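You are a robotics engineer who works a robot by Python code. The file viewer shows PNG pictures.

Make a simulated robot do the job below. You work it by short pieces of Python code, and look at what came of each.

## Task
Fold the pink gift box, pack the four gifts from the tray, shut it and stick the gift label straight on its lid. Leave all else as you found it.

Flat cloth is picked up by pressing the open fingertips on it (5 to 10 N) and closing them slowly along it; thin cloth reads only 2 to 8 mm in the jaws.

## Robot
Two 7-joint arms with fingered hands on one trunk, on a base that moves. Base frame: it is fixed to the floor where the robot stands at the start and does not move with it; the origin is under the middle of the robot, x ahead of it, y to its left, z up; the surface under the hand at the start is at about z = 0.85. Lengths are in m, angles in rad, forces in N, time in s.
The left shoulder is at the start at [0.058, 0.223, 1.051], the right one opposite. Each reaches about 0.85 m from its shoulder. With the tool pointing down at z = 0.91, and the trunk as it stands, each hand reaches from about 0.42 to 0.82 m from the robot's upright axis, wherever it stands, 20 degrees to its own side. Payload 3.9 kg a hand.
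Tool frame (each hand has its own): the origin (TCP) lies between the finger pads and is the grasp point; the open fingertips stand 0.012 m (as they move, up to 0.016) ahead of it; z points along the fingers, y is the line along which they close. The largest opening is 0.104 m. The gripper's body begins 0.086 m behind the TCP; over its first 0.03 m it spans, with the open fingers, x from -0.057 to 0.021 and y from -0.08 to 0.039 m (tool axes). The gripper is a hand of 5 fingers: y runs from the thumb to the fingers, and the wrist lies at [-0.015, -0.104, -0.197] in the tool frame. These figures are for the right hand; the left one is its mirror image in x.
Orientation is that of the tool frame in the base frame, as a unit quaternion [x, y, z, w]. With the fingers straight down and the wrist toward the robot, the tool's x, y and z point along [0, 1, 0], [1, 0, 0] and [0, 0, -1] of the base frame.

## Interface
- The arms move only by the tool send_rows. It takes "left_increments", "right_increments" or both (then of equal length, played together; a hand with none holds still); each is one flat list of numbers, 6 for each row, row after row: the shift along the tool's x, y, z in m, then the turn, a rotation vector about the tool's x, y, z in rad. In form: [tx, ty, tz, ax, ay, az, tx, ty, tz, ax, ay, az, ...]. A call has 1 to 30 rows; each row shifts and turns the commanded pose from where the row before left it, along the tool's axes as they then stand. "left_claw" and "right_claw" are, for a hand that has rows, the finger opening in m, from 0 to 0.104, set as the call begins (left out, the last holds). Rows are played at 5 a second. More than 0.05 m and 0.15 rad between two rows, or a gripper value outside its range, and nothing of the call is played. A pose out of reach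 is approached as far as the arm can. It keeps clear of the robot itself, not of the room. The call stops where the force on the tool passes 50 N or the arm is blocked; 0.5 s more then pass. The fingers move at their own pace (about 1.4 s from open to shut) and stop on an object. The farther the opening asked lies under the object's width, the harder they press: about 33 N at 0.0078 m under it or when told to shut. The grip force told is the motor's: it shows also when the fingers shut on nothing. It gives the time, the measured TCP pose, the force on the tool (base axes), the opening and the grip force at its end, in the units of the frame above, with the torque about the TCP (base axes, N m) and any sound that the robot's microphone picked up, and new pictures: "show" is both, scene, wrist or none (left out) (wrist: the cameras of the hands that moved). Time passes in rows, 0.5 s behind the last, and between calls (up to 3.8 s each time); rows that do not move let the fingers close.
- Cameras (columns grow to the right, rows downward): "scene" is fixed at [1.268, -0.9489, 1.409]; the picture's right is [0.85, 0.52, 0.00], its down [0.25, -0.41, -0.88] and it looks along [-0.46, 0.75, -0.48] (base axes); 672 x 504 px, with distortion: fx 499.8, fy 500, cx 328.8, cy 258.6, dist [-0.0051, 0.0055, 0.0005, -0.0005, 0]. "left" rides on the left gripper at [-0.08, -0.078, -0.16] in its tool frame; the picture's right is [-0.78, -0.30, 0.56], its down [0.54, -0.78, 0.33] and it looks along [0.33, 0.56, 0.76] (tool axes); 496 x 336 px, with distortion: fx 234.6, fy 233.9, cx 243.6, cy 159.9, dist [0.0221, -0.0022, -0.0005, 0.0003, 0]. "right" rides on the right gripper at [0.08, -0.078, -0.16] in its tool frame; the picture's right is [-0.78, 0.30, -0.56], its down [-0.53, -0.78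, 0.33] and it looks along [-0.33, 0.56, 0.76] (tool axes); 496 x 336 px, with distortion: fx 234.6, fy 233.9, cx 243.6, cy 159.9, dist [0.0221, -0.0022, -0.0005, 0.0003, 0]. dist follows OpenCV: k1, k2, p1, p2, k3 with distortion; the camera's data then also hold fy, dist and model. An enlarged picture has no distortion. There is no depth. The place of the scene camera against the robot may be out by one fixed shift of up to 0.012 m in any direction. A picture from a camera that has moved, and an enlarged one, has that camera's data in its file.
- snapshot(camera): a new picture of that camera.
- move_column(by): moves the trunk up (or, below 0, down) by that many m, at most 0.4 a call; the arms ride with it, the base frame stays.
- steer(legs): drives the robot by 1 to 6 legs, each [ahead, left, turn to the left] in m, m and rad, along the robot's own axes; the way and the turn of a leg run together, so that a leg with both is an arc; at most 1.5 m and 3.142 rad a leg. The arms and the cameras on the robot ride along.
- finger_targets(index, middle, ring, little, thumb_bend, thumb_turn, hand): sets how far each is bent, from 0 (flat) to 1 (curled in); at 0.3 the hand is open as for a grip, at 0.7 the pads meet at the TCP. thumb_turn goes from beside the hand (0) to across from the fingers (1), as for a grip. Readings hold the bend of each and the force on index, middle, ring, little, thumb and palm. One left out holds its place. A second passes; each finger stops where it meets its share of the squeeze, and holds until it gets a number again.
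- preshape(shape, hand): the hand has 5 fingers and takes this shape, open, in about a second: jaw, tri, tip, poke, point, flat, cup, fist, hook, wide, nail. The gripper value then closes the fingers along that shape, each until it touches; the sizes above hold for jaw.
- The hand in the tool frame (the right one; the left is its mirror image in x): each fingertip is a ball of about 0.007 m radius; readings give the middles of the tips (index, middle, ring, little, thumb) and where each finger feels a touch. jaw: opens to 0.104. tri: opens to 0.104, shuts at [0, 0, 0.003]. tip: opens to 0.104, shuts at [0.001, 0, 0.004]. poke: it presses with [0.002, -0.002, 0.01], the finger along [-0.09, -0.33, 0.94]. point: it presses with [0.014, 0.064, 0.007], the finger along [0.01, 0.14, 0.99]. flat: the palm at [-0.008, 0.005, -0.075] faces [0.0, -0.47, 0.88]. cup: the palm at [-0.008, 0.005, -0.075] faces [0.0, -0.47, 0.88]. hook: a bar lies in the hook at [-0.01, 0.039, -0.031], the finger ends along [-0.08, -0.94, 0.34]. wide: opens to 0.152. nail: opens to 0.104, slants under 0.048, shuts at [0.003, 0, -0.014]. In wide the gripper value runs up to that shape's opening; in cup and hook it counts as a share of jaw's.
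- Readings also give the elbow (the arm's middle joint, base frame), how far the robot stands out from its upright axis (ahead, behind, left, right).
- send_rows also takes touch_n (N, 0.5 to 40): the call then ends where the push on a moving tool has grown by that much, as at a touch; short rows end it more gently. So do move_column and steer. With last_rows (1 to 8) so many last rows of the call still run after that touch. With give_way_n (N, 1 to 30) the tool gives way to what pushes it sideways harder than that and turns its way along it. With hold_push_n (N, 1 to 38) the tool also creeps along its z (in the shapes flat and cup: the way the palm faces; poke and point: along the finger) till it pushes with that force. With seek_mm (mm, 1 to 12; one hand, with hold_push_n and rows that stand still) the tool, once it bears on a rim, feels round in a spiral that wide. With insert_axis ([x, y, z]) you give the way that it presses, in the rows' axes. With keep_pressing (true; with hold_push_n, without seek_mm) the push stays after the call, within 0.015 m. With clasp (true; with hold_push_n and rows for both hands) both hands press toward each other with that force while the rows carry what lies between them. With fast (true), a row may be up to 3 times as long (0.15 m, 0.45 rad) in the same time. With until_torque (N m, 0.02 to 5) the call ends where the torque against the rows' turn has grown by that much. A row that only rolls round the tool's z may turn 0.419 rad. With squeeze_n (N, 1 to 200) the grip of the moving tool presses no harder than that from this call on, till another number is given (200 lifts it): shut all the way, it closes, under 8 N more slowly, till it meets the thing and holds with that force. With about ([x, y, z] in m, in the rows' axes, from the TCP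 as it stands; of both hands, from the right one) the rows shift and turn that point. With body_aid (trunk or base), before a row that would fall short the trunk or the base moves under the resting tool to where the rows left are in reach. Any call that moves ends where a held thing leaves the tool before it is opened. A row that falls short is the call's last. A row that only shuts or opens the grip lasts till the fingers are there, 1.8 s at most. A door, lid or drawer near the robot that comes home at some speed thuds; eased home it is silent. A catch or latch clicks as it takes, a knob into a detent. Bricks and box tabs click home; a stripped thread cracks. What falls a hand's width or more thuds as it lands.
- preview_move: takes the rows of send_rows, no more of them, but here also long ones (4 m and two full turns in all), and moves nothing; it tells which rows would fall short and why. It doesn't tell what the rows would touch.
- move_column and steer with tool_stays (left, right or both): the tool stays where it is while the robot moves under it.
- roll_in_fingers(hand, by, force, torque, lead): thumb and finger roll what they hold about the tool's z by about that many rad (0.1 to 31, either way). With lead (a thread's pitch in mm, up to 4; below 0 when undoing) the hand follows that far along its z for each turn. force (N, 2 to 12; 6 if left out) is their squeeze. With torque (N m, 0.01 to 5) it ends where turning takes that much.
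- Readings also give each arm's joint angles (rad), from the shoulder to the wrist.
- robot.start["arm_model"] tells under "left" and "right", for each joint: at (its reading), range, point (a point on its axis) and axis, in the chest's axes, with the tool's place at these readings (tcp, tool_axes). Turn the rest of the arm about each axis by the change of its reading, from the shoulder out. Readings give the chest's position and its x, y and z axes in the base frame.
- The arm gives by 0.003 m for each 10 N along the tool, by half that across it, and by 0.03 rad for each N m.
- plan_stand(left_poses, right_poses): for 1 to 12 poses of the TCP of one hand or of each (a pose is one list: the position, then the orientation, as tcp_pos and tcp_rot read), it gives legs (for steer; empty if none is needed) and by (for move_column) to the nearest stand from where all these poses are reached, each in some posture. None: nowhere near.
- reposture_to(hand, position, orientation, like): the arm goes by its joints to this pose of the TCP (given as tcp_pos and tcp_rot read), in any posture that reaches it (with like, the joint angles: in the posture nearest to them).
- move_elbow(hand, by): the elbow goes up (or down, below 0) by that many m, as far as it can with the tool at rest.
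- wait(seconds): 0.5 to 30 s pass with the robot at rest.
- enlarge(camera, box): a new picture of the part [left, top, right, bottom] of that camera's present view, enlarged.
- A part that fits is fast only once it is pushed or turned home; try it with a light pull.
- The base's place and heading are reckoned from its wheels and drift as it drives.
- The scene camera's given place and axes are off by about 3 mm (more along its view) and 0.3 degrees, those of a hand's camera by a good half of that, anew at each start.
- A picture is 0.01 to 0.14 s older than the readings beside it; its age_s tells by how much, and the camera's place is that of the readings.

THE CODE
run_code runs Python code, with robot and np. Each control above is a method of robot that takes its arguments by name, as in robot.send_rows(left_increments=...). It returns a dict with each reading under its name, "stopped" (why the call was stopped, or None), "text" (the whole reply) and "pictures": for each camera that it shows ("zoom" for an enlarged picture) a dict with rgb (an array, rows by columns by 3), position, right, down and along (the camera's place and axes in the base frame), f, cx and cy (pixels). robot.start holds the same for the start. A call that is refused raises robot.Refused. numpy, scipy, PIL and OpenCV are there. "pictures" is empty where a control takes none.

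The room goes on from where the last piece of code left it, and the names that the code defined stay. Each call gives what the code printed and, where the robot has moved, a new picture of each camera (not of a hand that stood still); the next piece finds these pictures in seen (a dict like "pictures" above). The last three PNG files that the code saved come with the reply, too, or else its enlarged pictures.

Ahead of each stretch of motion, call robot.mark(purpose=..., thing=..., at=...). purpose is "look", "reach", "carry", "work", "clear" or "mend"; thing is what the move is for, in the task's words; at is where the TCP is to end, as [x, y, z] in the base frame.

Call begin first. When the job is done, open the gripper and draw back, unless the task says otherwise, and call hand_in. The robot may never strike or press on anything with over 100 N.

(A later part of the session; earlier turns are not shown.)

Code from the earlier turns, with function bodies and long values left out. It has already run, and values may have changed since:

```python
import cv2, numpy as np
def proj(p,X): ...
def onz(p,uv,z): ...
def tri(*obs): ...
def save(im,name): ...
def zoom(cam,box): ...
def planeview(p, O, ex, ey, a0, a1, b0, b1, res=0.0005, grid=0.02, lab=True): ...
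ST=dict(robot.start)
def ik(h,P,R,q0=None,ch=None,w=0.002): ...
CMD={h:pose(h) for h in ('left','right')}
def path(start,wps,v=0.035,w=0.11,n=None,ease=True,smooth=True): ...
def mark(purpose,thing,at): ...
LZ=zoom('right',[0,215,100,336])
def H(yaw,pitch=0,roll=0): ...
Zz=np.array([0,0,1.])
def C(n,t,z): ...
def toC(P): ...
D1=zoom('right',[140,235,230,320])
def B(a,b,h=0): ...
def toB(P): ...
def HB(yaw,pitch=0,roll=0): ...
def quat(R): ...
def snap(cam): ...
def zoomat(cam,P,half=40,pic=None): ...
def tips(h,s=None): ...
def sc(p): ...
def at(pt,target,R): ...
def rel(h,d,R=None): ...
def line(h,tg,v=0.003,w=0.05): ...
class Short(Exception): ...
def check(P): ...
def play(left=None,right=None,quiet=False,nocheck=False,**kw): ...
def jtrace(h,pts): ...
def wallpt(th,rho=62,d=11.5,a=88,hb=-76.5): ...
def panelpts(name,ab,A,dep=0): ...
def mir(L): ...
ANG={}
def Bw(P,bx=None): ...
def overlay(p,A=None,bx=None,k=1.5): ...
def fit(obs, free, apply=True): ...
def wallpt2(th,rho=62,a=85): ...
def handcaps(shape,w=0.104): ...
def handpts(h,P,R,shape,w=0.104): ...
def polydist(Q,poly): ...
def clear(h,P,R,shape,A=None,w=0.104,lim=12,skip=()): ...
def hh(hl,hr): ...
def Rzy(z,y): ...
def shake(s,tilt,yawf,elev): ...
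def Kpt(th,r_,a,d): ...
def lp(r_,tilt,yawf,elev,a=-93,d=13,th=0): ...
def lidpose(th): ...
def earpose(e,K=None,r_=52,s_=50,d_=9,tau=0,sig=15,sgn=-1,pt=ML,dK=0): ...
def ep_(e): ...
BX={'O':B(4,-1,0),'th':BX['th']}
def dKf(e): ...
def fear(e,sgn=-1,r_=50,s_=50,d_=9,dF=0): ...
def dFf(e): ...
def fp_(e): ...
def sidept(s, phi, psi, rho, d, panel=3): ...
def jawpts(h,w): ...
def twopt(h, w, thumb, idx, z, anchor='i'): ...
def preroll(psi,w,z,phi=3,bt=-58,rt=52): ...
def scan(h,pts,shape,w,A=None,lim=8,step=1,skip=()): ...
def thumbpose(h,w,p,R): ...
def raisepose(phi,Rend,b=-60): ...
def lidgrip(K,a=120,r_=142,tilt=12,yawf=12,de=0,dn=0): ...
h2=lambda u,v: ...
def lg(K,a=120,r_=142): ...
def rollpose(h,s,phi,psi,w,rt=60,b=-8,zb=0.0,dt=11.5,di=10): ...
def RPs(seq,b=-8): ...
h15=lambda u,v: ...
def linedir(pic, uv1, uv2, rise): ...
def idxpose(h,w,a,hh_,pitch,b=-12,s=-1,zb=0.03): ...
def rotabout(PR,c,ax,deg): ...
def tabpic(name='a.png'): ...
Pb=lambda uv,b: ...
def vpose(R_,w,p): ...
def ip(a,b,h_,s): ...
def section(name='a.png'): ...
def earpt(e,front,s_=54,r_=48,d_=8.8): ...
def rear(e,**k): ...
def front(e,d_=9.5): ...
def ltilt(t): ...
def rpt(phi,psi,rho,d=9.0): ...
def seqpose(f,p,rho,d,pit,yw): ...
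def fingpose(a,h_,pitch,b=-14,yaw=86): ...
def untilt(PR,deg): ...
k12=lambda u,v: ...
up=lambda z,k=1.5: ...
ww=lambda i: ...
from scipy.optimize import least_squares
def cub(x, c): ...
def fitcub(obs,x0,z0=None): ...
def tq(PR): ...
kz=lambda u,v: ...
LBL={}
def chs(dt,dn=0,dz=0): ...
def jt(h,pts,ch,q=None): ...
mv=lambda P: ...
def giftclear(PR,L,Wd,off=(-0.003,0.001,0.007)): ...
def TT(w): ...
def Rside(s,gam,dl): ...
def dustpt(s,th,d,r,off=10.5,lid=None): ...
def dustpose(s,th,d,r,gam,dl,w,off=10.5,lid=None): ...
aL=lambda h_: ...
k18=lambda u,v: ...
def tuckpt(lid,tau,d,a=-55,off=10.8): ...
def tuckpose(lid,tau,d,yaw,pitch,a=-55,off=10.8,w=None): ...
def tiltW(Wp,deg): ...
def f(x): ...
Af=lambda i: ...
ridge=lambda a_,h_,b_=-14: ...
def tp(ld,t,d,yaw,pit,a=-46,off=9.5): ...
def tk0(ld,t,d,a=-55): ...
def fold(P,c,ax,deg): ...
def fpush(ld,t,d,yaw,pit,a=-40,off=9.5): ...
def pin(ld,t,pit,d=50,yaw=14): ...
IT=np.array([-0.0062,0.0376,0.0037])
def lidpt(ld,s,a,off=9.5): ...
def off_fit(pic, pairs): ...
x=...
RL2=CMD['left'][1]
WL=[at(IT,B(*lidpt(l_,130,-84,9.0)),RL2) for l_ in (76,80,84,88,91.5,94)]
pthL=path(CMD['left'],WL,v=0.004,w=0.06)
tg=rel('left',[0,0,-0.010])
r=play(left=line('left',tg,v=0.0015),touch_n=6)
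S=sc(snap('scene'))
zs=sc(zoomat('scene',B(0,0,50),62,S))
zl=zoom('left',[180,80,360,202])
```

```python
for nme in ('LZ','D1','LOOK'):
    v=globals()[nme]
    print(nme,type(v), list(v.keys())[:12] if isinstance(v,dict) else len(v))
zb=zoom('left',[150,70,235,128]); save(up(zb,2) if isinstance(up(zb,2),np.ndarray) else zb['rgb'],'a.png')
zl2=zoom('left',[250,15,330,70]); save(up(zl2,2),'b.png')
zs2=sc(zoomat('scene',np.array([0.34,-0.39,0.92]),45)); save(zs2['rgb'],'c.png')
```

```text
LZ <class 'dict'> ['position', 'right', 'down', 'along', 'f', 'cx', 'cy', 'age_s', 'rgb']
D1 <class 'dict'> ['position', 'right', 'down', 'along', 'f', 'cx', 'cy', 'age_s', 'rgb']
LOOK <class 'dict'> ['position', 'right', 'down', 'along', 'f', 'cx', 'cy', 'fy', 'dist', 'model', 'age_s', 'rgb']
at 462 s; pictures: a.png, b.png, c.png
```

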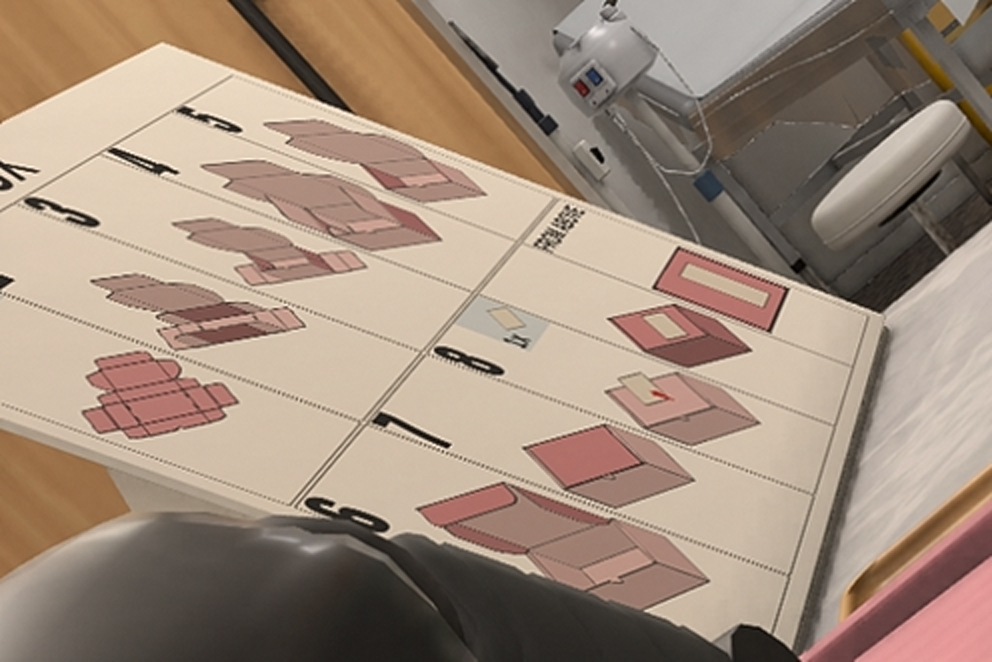

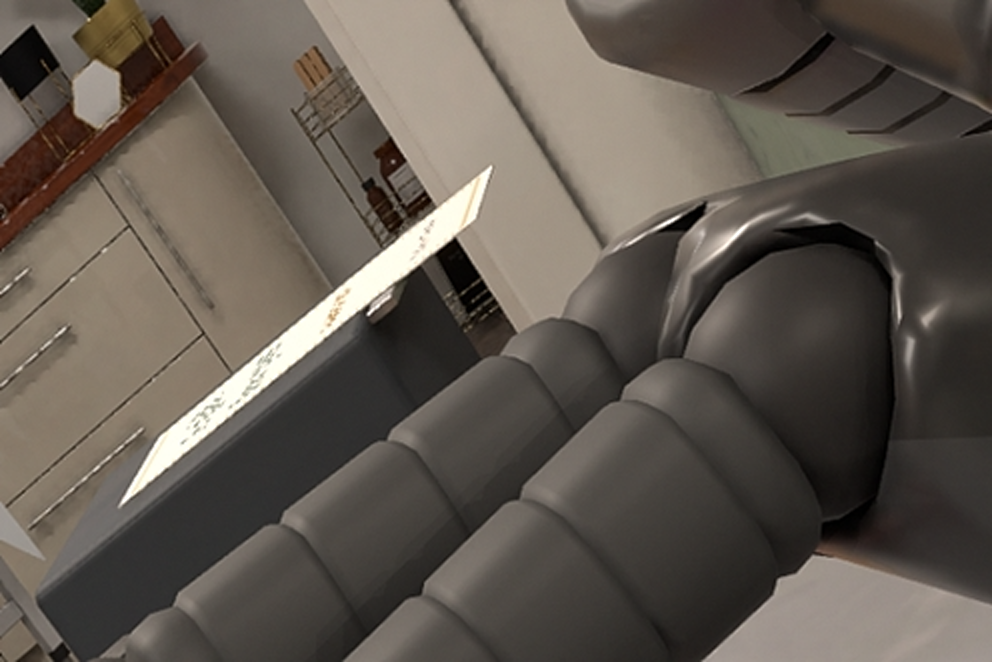

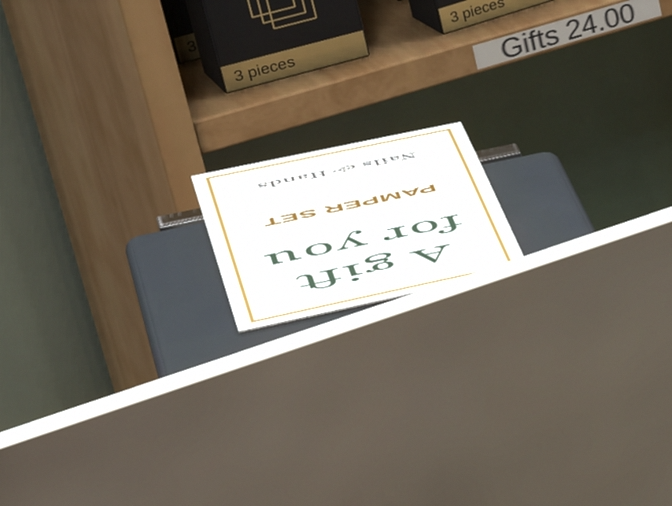

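```python
zb2=zoom('left',[192,85,232,112]); save(up(zb2,2),'b.png')
Lc=snap('left'); zbb=zoom('left',[110,60,240,148])
p0=np.array([0.665,-0.278,0.85]); p1=np.array([0.56,-0.684,0.85]); ex=(p1-p0)/np.linalg.norm(p1-p0)
nb=np.cross(Zz,ex)  # away from the robot
print(ex,nb)
# top right corner ray and bottom right
tr=np.array([163,42])/2; br=np.array([886,314])/2
for tilt in (60,63,66,70):
    ey=nb*np.cos(np.radians(tilt))+Zz*np.sin(np.radians(tilt))
    print(tilt,proj(zb,p1+ey*0.297)[0].round(1),proj(zb,p1)[0].round(1),tr,br)
ey=nb*np.cos(np.radians(64))+Zz*np.sin(np.radians(64))
im1=planeview(zb,p0,ex,ey,0.0,0.45,-0.01,0.31,res=0.0005,grid=0)
im2=planeview(zb2,p0,ex,ey,0.22,0.45,-0.01,0.15,res=0.00025,grid=0)
save(im1,'a.png'); save(im2,'c.png')
```

```text
[-0.2504 -0.9681  0.    ] [ 0.9681 -0.2504  0.    ]
60 [99.2 15.8] [456.4 152.7] [81.5 21. ] [443. 157.]
63 [103.7  -3.6] [456.4 152.7] [81.5 21. ] [443. 157.]
66 [109.4 -22.9] [456.4 152.7] [81.5 21. ] [443. 157.]
70 [118.7 -48.1] [456.4 152.7] [81.5 21. ] [443. 157.]
at 462 s; pictures: b.png, a.png, c.png
```

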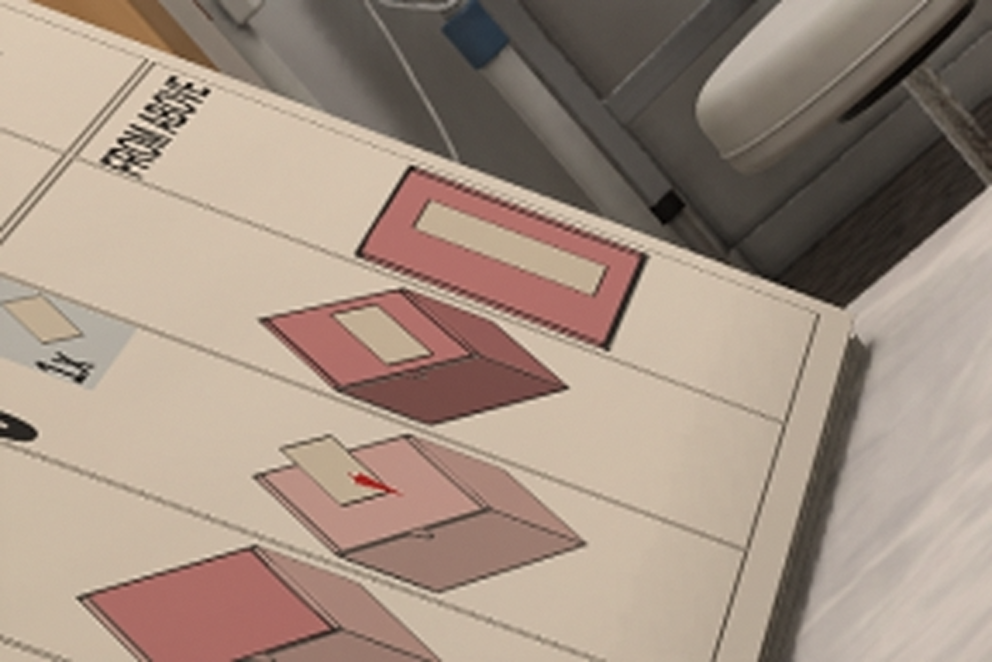

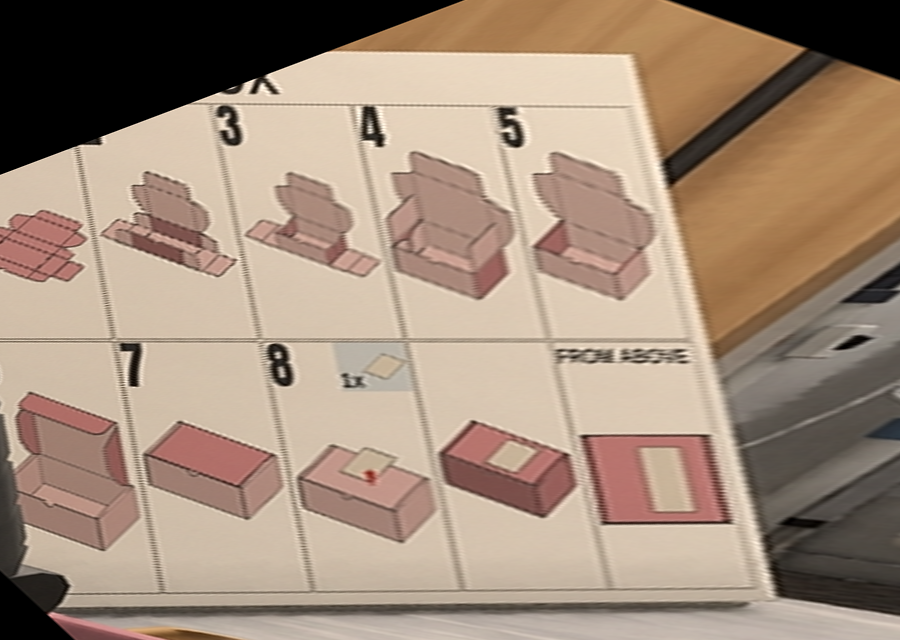

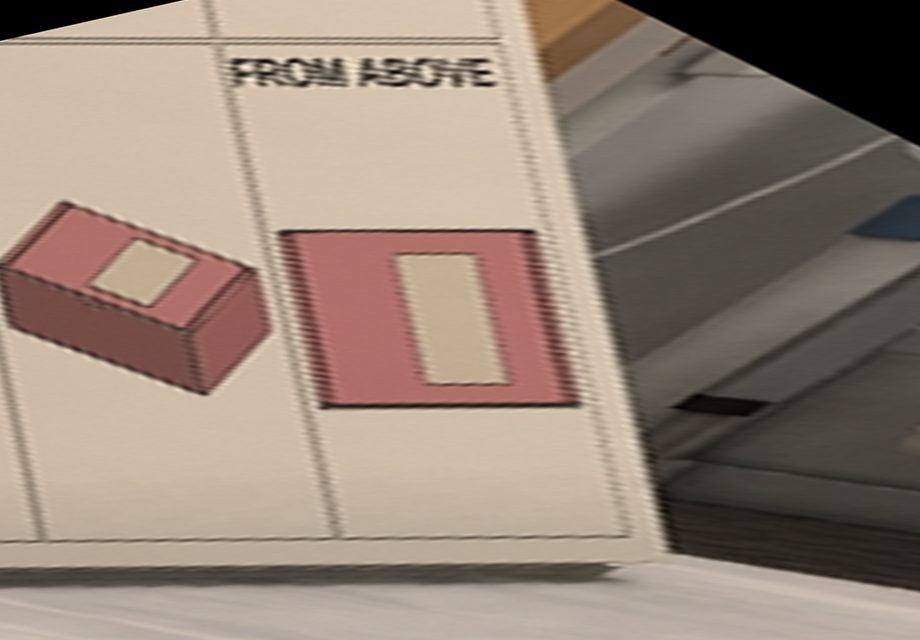

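```python
Xnl,r1=tri((zl2,np.array([476,218])/2),(zs2,[461,122]))
Xnr,r2=tri((zl2,np.array([492,165])/2),(zs2,[191,175]))
Xfr,r3=tri((zl2,np.array([165,432])/2),(zs2,[238,331]))
print(Xnl,r1,Xnr,r2,Xfr,r3)
for z_ in (0.92,0.925,0.93):
    Q=onz(zs2,np.array([[461,122],[191,175],[238,331]]),z_)
    print(z_,Q.round(4),np.linalg.norm(Q[0]-Q[1]),np.linalg.norm(Q[2]-Q[1]),np.degrees(np.arctan2(*(Q[2]-Q[1])[[1,0]])),np.degrees(np.arctan2(*(Q[0]-Q[1])[[1,0]])))
print(LBL)
print(ST['robot x, y, heading'],ST['chest position'],ST['stands out'],ST['trunk travel left (down, up)'])
save(LZ['rgb'],'a.png'); save(up(D1,2),'b.png')
```

```text
[ 0.3129 -0.3246  0.925 ] [0.0009 0.0009] [ 0.2767 -0.3919  0.9252] [0.0013 0.0013] [ 0.3752 -0.4461  0.925 ] [0.0007 0.0007]
0.92 [[ 0.3009 -0.3169  0.92  ]
 [ 0.263  -0.3844  0.92  ]
 [ 0.3645 -0.4402  0.92  ]] 0.07737244719260555 0.11575558656876953 -28.80252673456361 60.72960108426479
0.925 [[ 0.3108 -0.3234  0.925 ]
 [ 0.2734 -0.3902  0.925 ]
 [ 0.3738 -0.4454  0.925 ]] 0.07658131787570784 0.11457199161407873 -28.80252673456356 60.72960108426485
0.93 [[ 0.3208 -0.33    0.93  ]
 [ 0.2838 -0.3961  0.93  ]
 [ 0.3831 -0.4507  0.93  ]] 0.07579018855880992 0.1133883966593877 -28.802526734563635 60.72960108426465
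{'nl': array([ 0.3115, -0.327 ,  0.9246]), 'nr': array([ 0.2753, -0.3941,  0.925 ]), 'fr': array([ 0.375 , -0.4496,  0.9254]), 'fl': array([ 0.4108, -0.3694,  0.931 ]), 'fr2': array([ 0.3744, -0.4347,  0.9321]), 'bar_l': array([ 0.3447, -0.3304,  0.9247]), 'bar_r': array([ 0.2977, -0.4188,  0.9253])}
[0.1026, 0.2979, -0.242] [0.0926, 0.3012, 1.1428] [0.59, 0.39, 0.472, 0.358] [-0.257, 0.134]
at 462 s; pictures: a.png, b.png
```

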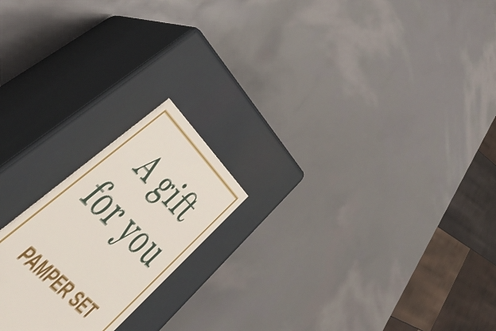

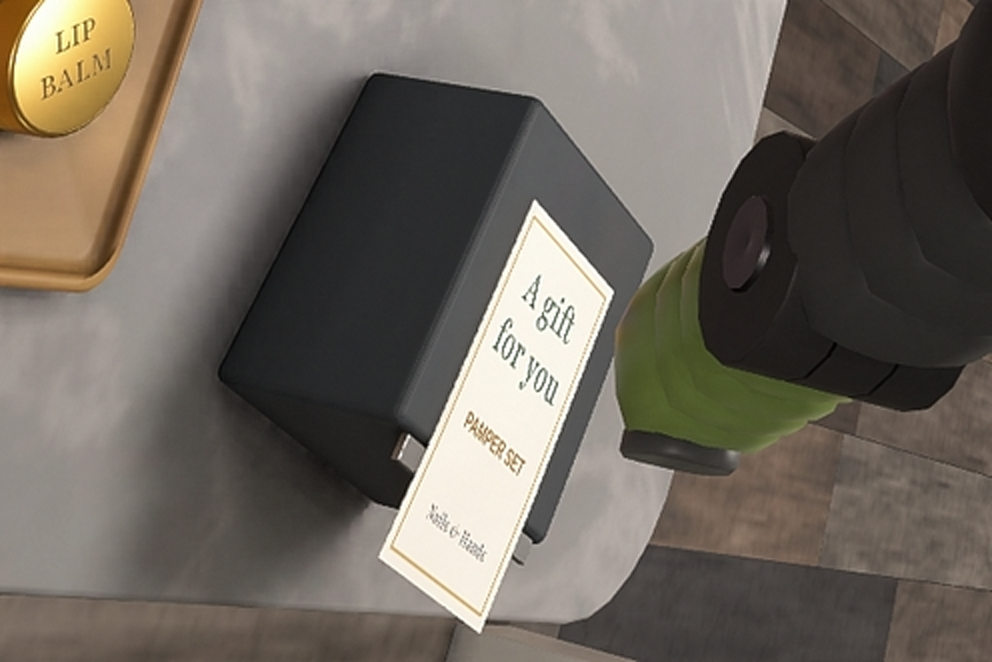

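```python
LH=-29.0
Lu=np.array([np.cos(np.radians(LH)),np.sin(np.radians(LH)),0]); Lr=np.array([Lu[1],-Lu[0],0])
LN=np.array([0.294,-0.358,0.925])
def Lp(r_,u_,h_=0): return LN+Lr*r_/1000+Lu*u_/1000+Zz*h_/1000
PT=np.array([0,0,0.004])
print([ (j['range']) for j in robot.start['arm_model']['right']['joints']] if 'joints' in robot.start['arm_model']['right'] else robot.start['arm_model']['right'])
for yaw in (0,-10):
  for pit in (90,80,70):
    g=at(PT,Lp(0,13),H(LH+yaw,pit)); pre=at(PT,Lp(0,-40),H(LH+yaw,pit))
    W=[(B(-40,-150,110),HB(0,70)),(Lp(-200,-70,40),H(-20,80)),pre,g]
    pth=path(CMD['right'],W)
    print(yaw,pit,len(pth),check({'right':pth}))
    print(jtrace('right',pth)[-1].round(2))
```

```text
{'at': [1.89089, 0.85539, -0.84893, 1.59104, -1.89752, 1.8963, -2.57663], 'range': [[-1.15192, 2.96706], [-0.40143, 2.56563], [-2.56563, 2.56563], [0.03491, 2.51327], [-2.86234, 2.86234], [-2.00713, 2.00713], [-3.00197, 3.00197]], 'point': [[0.0378, -0.1531, 0.0004], [0.0378, -0.2226, 0.0004], [0.0989, -0.2968, 0.0209], [0.2481, -0.4601, 0.0847], [0.2913, -0.4258, 0.1667], [0.3562, -0.3214, 0.3316], [0.3962, -0.3214, 0.2938]], 'axis': [[-0.0001, -1.0, 0.0004], [0.3165, -0.0004, -0.9486], [0.6221, -0.7548, 0.2079], [-0.7107, -0.4331, 0.5543], [0.3157, 0.5078, 0.8016], [-0.3672, 0.8443, -0.3902], [0.728, -0.0002, -0.6856]], 'slides': [False, False, False, False, False, False, False], 'tcp': [0.4924, -0.3065, 0.1548], 'tool_axes': [[-0.0002, 1.0, -0.0005], [0.9856, 0.0003, 0.1688], [0.1688, -0.0005, -0.9856]]}
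0 90 23 None
[-0.18  1.48 -0.89  1.54 -1.42 -1.79  2.99  0.11]
0 80 23 None
[ 0.75  1.62 -1.85  1.68 -1.35 -1.66  2.98  0.1 ]
0 70 23 None
[ 0.9   1.75 -1.92  1.8  -1.37 -1.41  2.96  0.09]
-10 90 23 right hand would fall short: row 20 (row 20: joint 3, 6 at its end (1 is at the shoulder); short by 0.01 m and 0.017 rad; another posture of the arm reaches the last pose; with body_aid the robot looks for a place from which the rows are in reach)
[-0.7   1.19 -0.04  1.63 -1.6  -1.5   2.76  0.05]
-10 80 23 None
[ 0.74  1.6  -1.82  1.78 -1.21 -1.72  2.8   0.06]
-10 70 23 None
[ 0.89  1.73 -1.9   1.91 -1.17 -1.48  2.76  0.04]
at 462 s; pictures: scene
```

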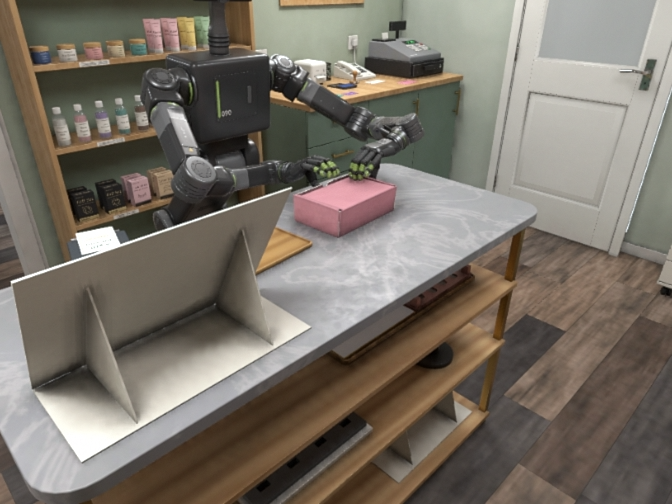

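```python
RG=H(LH-2,85)
pre=at(PT,Lp(0,-32),RG); g=at(PT,Lp(0,13),RG)
WR=[(B(-35,-140,85),HB(0,68)),(C(0.42,0.10,0.955),H(-20,76)),(C(0.345,-0.13,0.945),H(-27,83)),at(PT,Lp(-15,-45,3),RG),pre]
pthR=path(CMD['right'],WR,v=0.04)
print(len(pthR),check({'right':pthR+[g]}))
q=np.array(ST['right_joint angles'])
for P,R in pthR+[g]:
    q,ep,er_,js=ik('right',P,R,q)
    print(toC(P).round(3),q.round(2),'elb',toC(np.array(js[3])).round(2),clear('right',P,R,'jaw',w=0.05,lim=25))
PK=np.array([-0.002,0.0024,0.0038])
RLw=HB(-91,35)
WLw=[rel('left',[0,0,0.03]),(B(-70,10,140),HB(-92,33)),(B(-50,45,160),RLw)]
pthL=path(CMD['left'],WLw,n=14)
print(check({'left':pthL}), check({'left':pthL+[at(PK,B(20,45,83),RLw)]}))
print([toC(Lp(r_,u_)).round(3) for r_,u_ in ((-38,0),(38,0),(-55,33),(55,33))])
```

```text
19 None
[0.482 0.354 0.914] [ 0.85  0.32 -1.63  1.95 -1.03 -1.55  1.57] elb [0.28 0.01 0.91] F/m2:15 F/i2:15 F/r2:18 lid/m2:20 lid/i2:21 lid/r2:24 tuck/m2:20 tuck/i2:21 tuck/r2:23 table/t1:25
[0.458 0.339 0.934] [ 0.67  0.33 -1.5   2.04 -1.19 -1.5   1.43] elb [0.24 0.01 0.88] 
[0.443 0.318 0.941] [ 0.55  0.37 -1.42  2.11 -1.29 -1.44  1.38] elb [ 0.2  -0.01  0.87] 
[0.435 0.285 0.946] [ 0.46  0.44 -1.35  2.18 -1.35 -1.39  1.38] elb [ 0.18 -0.03  0.86] 
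[0.431 0.245 0.95 ] [ 0.38  0.55 -1.28  2.24 -1.39 -1.36  1.42] elb [ 0.15 -0.06  0.87] 
[0.429 0.201 0.952] [ 0.32  0.68 -1.21  2.3  -1.42 -1.33  1.5 ] elb [ 0.13 -0.1   0.88] 
[0.427 0.156 0.954] [ 0.26  0.81 -1.13  2.33 -1.45 -1.33  1.61] elb [ 0.11 -0.13  0.91] 
[0.423 0.114 0.955] [ 0.18  0.94 -1.06  2.34 -1.47 -1.34  1.72] elb [ 0.09 -0.16  0.94] 
[0.414 0.076 0.955] [ 0.09  1.05 -0.99  2.35 -1.51 -1.37  1.84] elb [ 0.07 -0.18  0.96] 
[0.402 0.039 0.954] [-0.02  1.16 -0.92  2.34 -1.54 -1.42  1.96] elb [ 0.06 -0.2   1.  ] 
[0.389 0.003 0.953] [-0.16  1.26 -0.82  2.32 -1.57 -1.49  2.09] elb [ 0.05 -0.22  1.03] 
[ 0.375 -0.033  0.951] [-0.33  1.36 -0.71  2.28 -1.59 -1.58  2.21] elb [ 0.04 -0.23  1.06] 
[ 0.362 -0.07   0.949] [-0.5   1.45 -0.6   2.23 -1.58 -1.69  2.33] elb [ 0.04 -0.23  1.09] 
[ 0.351 -0.106  0.947] [-0.54  1.54 -0.65  2.16 -1.54 -1.83  2.45] elb [ 0.06 -0.23  1.11] 
[ 0.342 -0.143  0.944] [-0.37  1.6  -0.87  2.08 -1.49 -1.91  2.57] elb [ 0.07 -0.24  1.13] 
[ 0.333 -0.182  0.939] [-0.11  1.62 -1.17  1.99 -1.45 -1.95  2.69] elb [ 0.06 -0.24  1.14] 
[ 0.327 -0.22   0.933] [ 0.16  1.62 -1.44  1.88 -1.4  -1.96  2.81] elb [ 0.06 -0.24  1.14] 
[ 0.333 -0.253  0.927] [ 0.33  1.61 -1.59  1.76 -1.36 -1.93  2.91] elb [ 0.06 -0.24  1.13] 
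[ 0.339 -0.264  0.925] [ 0.42  1.6  -1.67  1.72 -1.35 -1.9   2.94] elb [ 0.06 -0.24  1.13] 
[ 0.383 -0.276  0.925] [ 0.44  1.56 -1.56  1.63 -1.33 -1.77  2.95] elb [ 0.07 -0.23  1.12] 
None None
[array([ 0.383, -0.237,  0.925]), array([ 0.364, -0.31 ,  0.925]), array([ 0.42 , -0.229,  0.925]), array([ 0.392, -0.335,  0.925])]
at 462 s; pictures: scene
```

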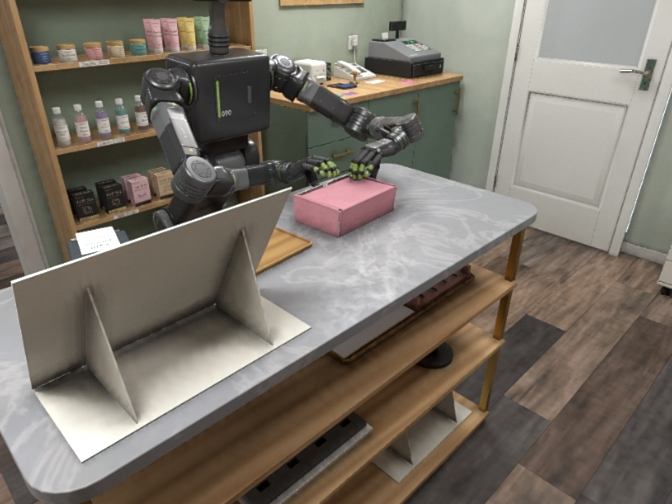

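```python
RG=H(LH-3,80)
pre=at(PT,Lp(0,-30),RG); g=at(PT,Lp(0,13),RG)
WR=[(B(-35,-140,85),HB(0,66)),(C(0.425,0.10,0.96),H(-18,68)),(C(0.35,-0.13,0.95),H(-27,72)),at(PT,Lp(-18,-42,5),H(LH-3,77)),pre]
pthR=path(CMD['right'],WR,v=0.04)
print(len(pthR),check({'right':pthR+[g]}))
pthL=path(CMD['left'],WLw,n=14)
mark('reach','gift label',pre[0])
r=play(left=pthL,right=pthR,right_claw=0.04)
S=sc(snap('scene')); zs=sc(zoomat('scene',B(0,0,50),62,S)); save(zs['rgb'],'a.png')
zs2=sc(zoomat('scene',Lp(0,20),48)); save(zs2['rgb'],'b.png')
Rc=snap('right'); zr=zoomat('right',Lp(0,10),90,Rc); save(up(zr,1.8),'c.png')
print(ST['right_elbow'],ST['stands out'],ST['chest position'])
```

```text
19 None
t 467.0 stopped: None
  left [0.7097 0.1926 1.0069] err [-0.8 -2.4 -3.1] rot 0.011 F [-0.2, 0.2, 1.1] T [0.0, 0.02, -0.02] w 0.0598 ff [0.0, 0.0, 0.1, 0.0, 0.0, 0.1] q [1.29, 0.3, -0.705, 0.822, 1.962, -1.375, -1.222]
  right [ 0.2624 -0.3399  0.9271] err [-2.   1.5  1.4] rot 0.005 F [0.1, 0.1, -1.0] T [0.04, -0.01, 0.0] w 0.0399 ff [0.0, 0.0, 0.0, 0.0, 0.0, 0.0] q [0.653, 1.676, -1.871, 1.815, -1.346, -1.801, 2.909]
  text: ["left joints allow a turn about the tool's z of: [0.349, -3.491]", "right joints allow a turn about the tool's z of: [0.175, -3.665]", 'stops so far: 1, the hardest at 51 N']
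[-0.0136, -0.242, 1.1489] [0.677, 0.39, 0.381, 0.627] [0.0909, 0.2986, 1.1421]
at 467 s; pictures: scene, right, left, a.png, b.png, c.png
```

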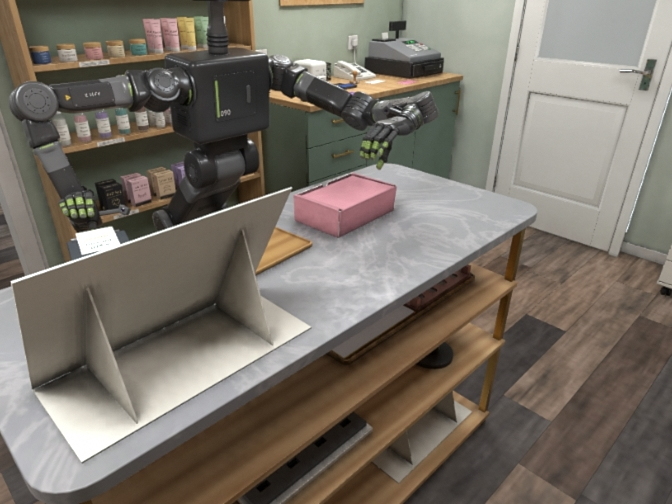

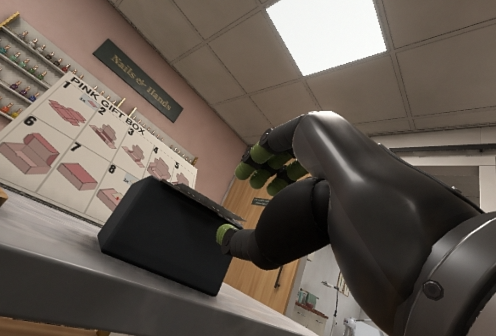

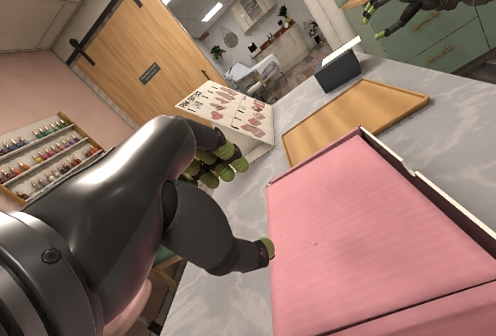

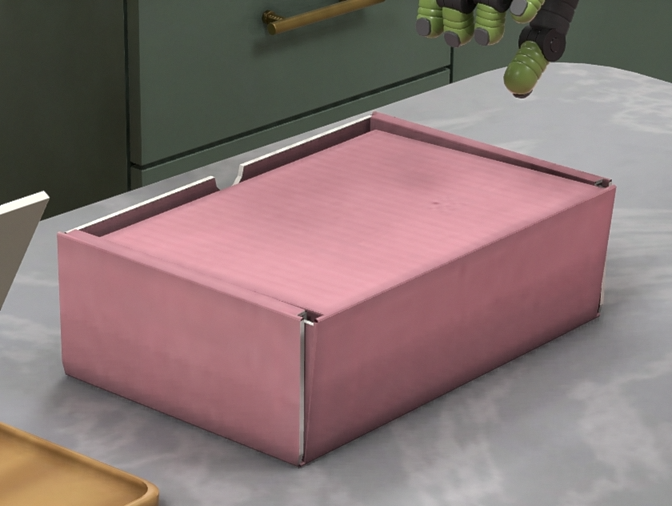

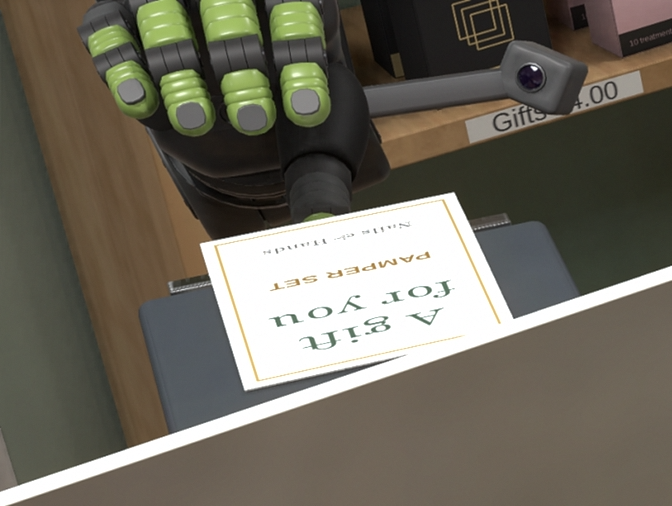

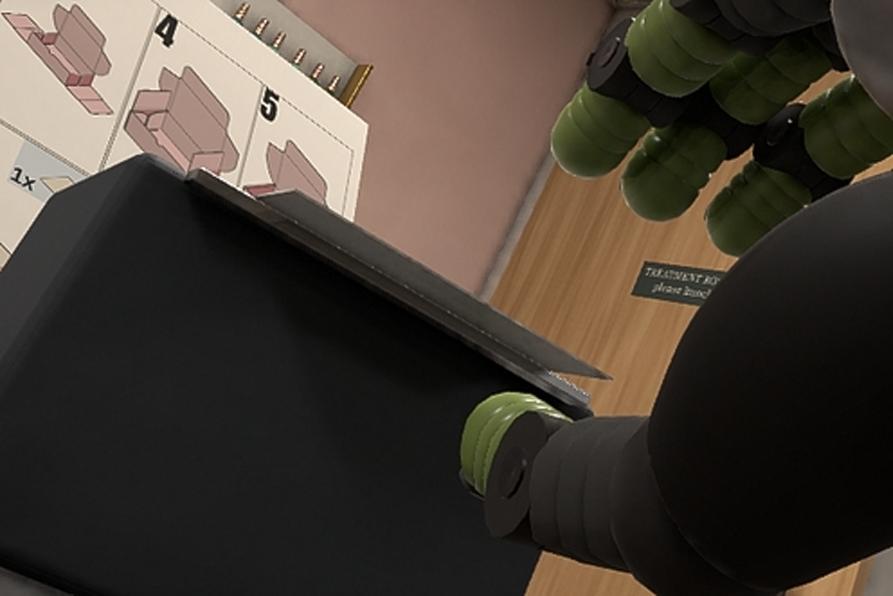

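```python
def toL(P): D=np.array(P)-LN; return np.stack([D@Lr,D@Lu,D@Zz],-1)*1000
for nme,a_,b_,c_ in (('nl',(299,190),(454,193),(476,218)),('nr',(613,379),(200,242),(492,165))):
    X,rs=tri((zr,np.array(a_)/1.8),(zs2,b_)); X2,rs2=tri((zr,np.array(a_)/1.8),(zl2,np.array(c_)/2))
    print(nme,toL(X).round(1),rs.round(4),toL(X2).round(1),rs2.round(4))
print('tips',toL(tips('right')).round(1))
print(proj(zs2,tips('right')).round(0)); print((proj(zr,tips('right'))*1.8).round(0))
print(toL(onz(zr,np.array([[258,198],[204,168],[590,398]])/1.8,0.9245)).round(1), toL(zr['position']))
```

```text
nl [-37.8   7.    3.5] [0.0002 0.0002] [-39.9   0.2   0.5] [0.0012 0.0012]
nr [38.1  2.1  1.8] [0.0001 0.0001] [37.1  1.3  0.3] [0.0012 0.0012]
tips [[ -6.6 -27.8  27.8]
 [ 11.6 -28.1  28.4]
 [ 27.9 -33.4  29.9]
 [ 41.3 -44.7  34.1]
 [ -0.8 -37.9 -26.2]]
[[320. 107.]
 [259. 116.]
 [202. 116.]
 [149. 100.]
 [334. 248.]]
[[575. 145.]
 [651. 192.]
 [733. 227.]
 [830. 239.]
 [501. 451.]]
[[-42.5  13.1  -0.5]
 [-53.8  14.1  -0.5]
 [ 45.1  19.4  -0.5]] [ -89.3089 -202.9429  -46.    ]
at 467 s; pictures: none, as the robot has not moved
```

```python
g=at(PT,Lp(-1,15,0),RG)
pthR=path(CMD['right'],[g],v=0.012)
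mark('reach','gift label',g[0])
r=play(right=pthR)
r=play(right=[g]*6,right_claw=0.0,squeeze_n=15,nocheck=True)
print('tips',toL(tips('right')).round(1),ST['right_touch'],ST['right_grasp_force']); print(np.array(ST['right_fingertips']))
zs2=sc(zoomat('scene',Lp(0,30),48)); save(zs2['rgb'],'b.png')
Rc=snap('right'); zr=zoomat('right',Lp(0,10),90,Rc); save(up(zr,1.8),'c.png')
zl3=zoomat('left',Lp(0,20),35); save(up(zl3,1.8),'a.png')
```

```text
t 468.6 stopped: None
  right [ 0.3024 -0.362   0.9262] err [-1.9  0.3  0.5] rot 0.004 F [-0.2, 0.0, -0.5] T [0.03, 0.0, 0.01] w 0.0399 ff [0.0, 0.0, 0.1, 0.0, 0.1, 0.0] q [0.696, 1.628, -1.796, 1.735, -1.311, -1.681, 2.916]
  text: ["right joints allow a turn about the tool's z of: [0.175, -3.665]", 'stops so far: 1, the hardest at 51 N']
t 471.3 stopped: None
  right [ 0.3025 -0.3619  0.9263] err [-1.8  0.4  0.6] rot 0.002 F [0.8, -0.4, 0.9] T [-0.08, 0.01, 0.0] w 0.0 ff [7.0, 3.4, 3.1, 0.1, 12.7, 0.1] q [0.696, 1.628, -1.796, 1.735, -1.312, -1.681, 2.915]
  text: ["right joints allow a turn about the tool's z of: [0.175, -3.665]", 'stops so far: 1, the hardest at 51 N']
tips [[-6.7 14.7  6.3]
 [11.2 13.1  7.9]
 [26.1  8.5  6.6]
 [40.3 -4.1  6.5]
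 [-0.8 11.1 -3.2]] [[0.0059, 0.0019, 0.0042], [-0.0112, 0.0024, 0.004], [-0.0269, -0.0001, 0.0005], None, [-0.0005, 0.0011, 0.0018]] 15.1
[[ 0.0063  0.0058  0.0041]
 [-0.0117  0.0073  0.0032]
 [-0.0268  0.0053 -0.0003]
 [-0.0417  0.0032 -0.0119]
 [ 0.0002 -0.0041  0.0025]]
at 471 s; pictures: scene, right, b.png, c.png, a.png
```

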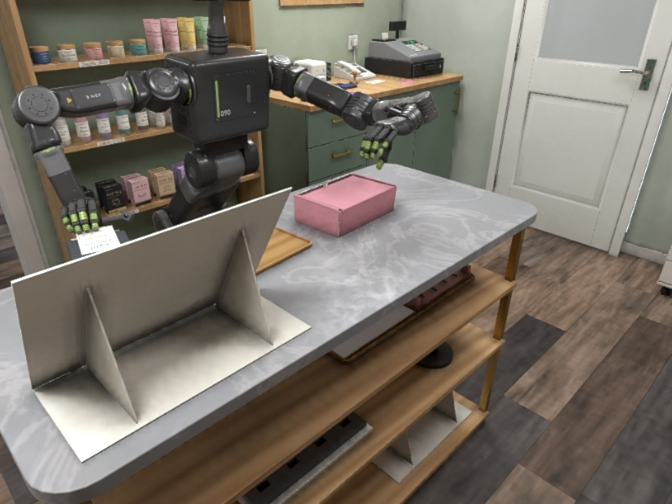

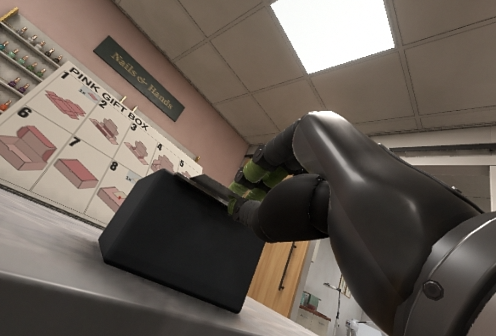

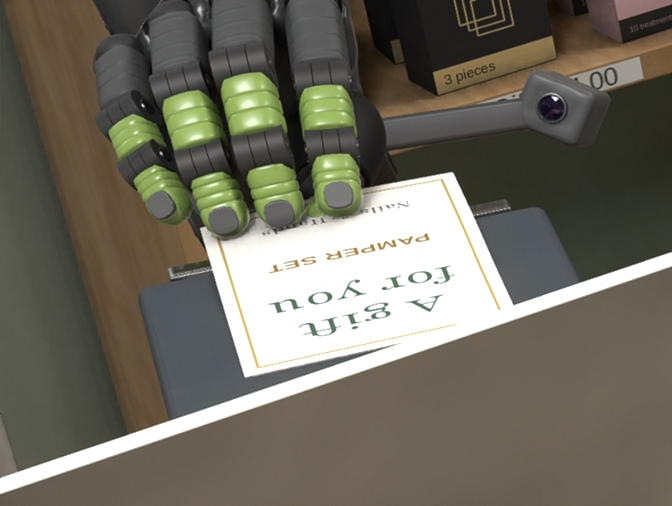

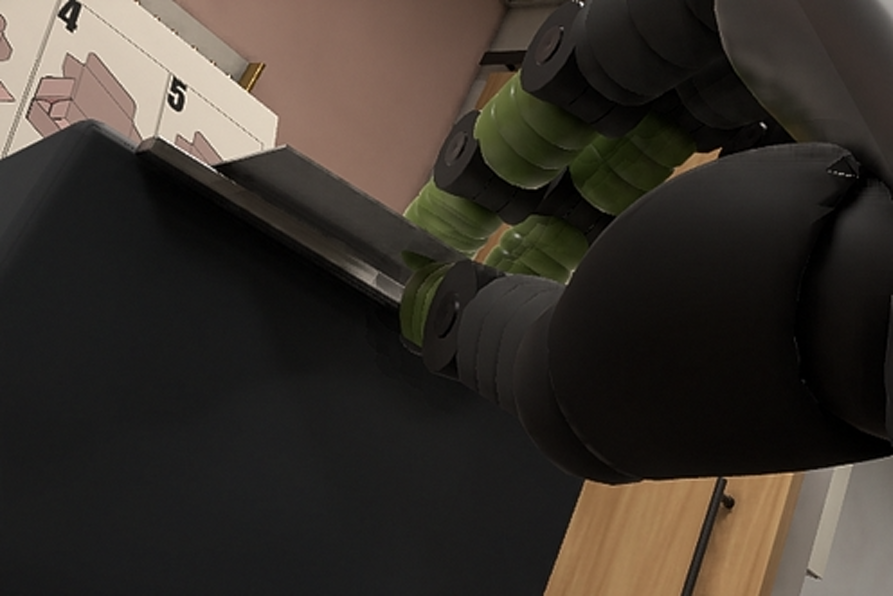

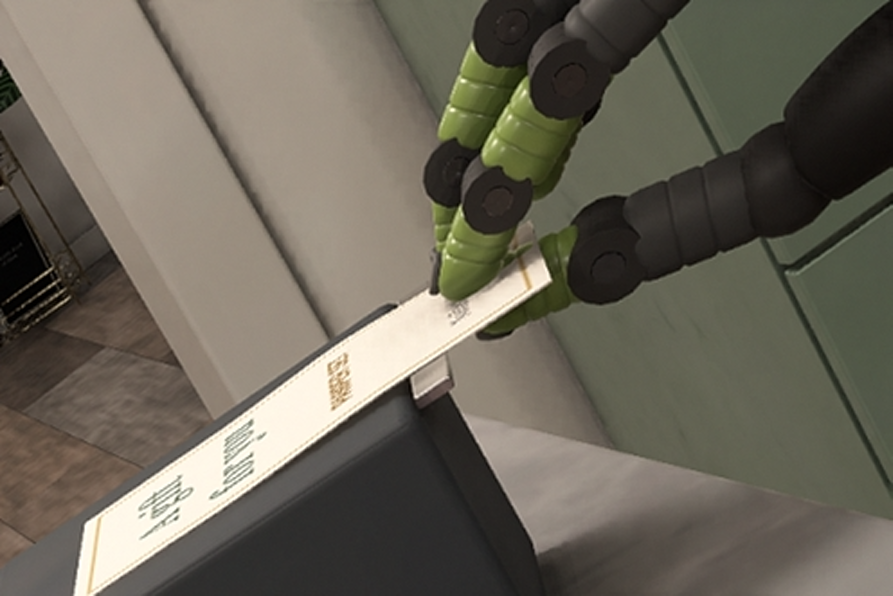

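```python
tg=at(PT,Lp(-1,-3,26),RG)
pthR=path(CMD['right'],[tg],v=0.005)
mark('carry','gift label',tg[0])
r=play(right=pthR,touch_n=10); print(r.get('heard'))
print('tips',toL(tips('right')).round(1),ST['right_touch'],ST['right_grasp_force'])
zs2=sc(zoomat('scene',Lp(0,30,10),48)); save(zs2['rgb'],'b.png')
Rc=snap('right'); zr=zoomat('right',Lp(0,30,20),100,Rc); save(up(zr,1.8),'c.png')
zl3=zoomat('left',Lp(0,40,10),40); save(up(zl3,1.8),'a.png')
```

```text
t 473.5 stopped: None
  right [ 0.2864 -0.3515  0.9522] err [-2.1  2.1  0.5] rot 0.006 F [0.0, 0.3, -0.6] T [-0.02, 0.0, 0.02] w 0.0 ff [7.5, 4.2, 0.0, 0.0, 12.1, 0.0] q [0.688, 1.724, -1.787, 1.843, -1.332, -1.679, 2.899]
  text: ["right joints allow a turn about the tool's z of: [0.175, -3.84]", 'stops so far: 1, the hardest at 51 N']
None
tips [[ -8.   -4.4  32.2]
 [  9.9  -5.9  33.8]
 [ 24.8 -11.7  28.9]
 [ 39.1 -23.   32.3]
 [ -2.1  -8.1  22.7]] [[0.005, 0.0022, 0.0035], [-0.0094, 0.0014, 0.0026], None, None, [0.0005, 0.0015, 0.0028]] 15.4
at 473 s; pictures: scene, right, b.png, c.png, a.png
```

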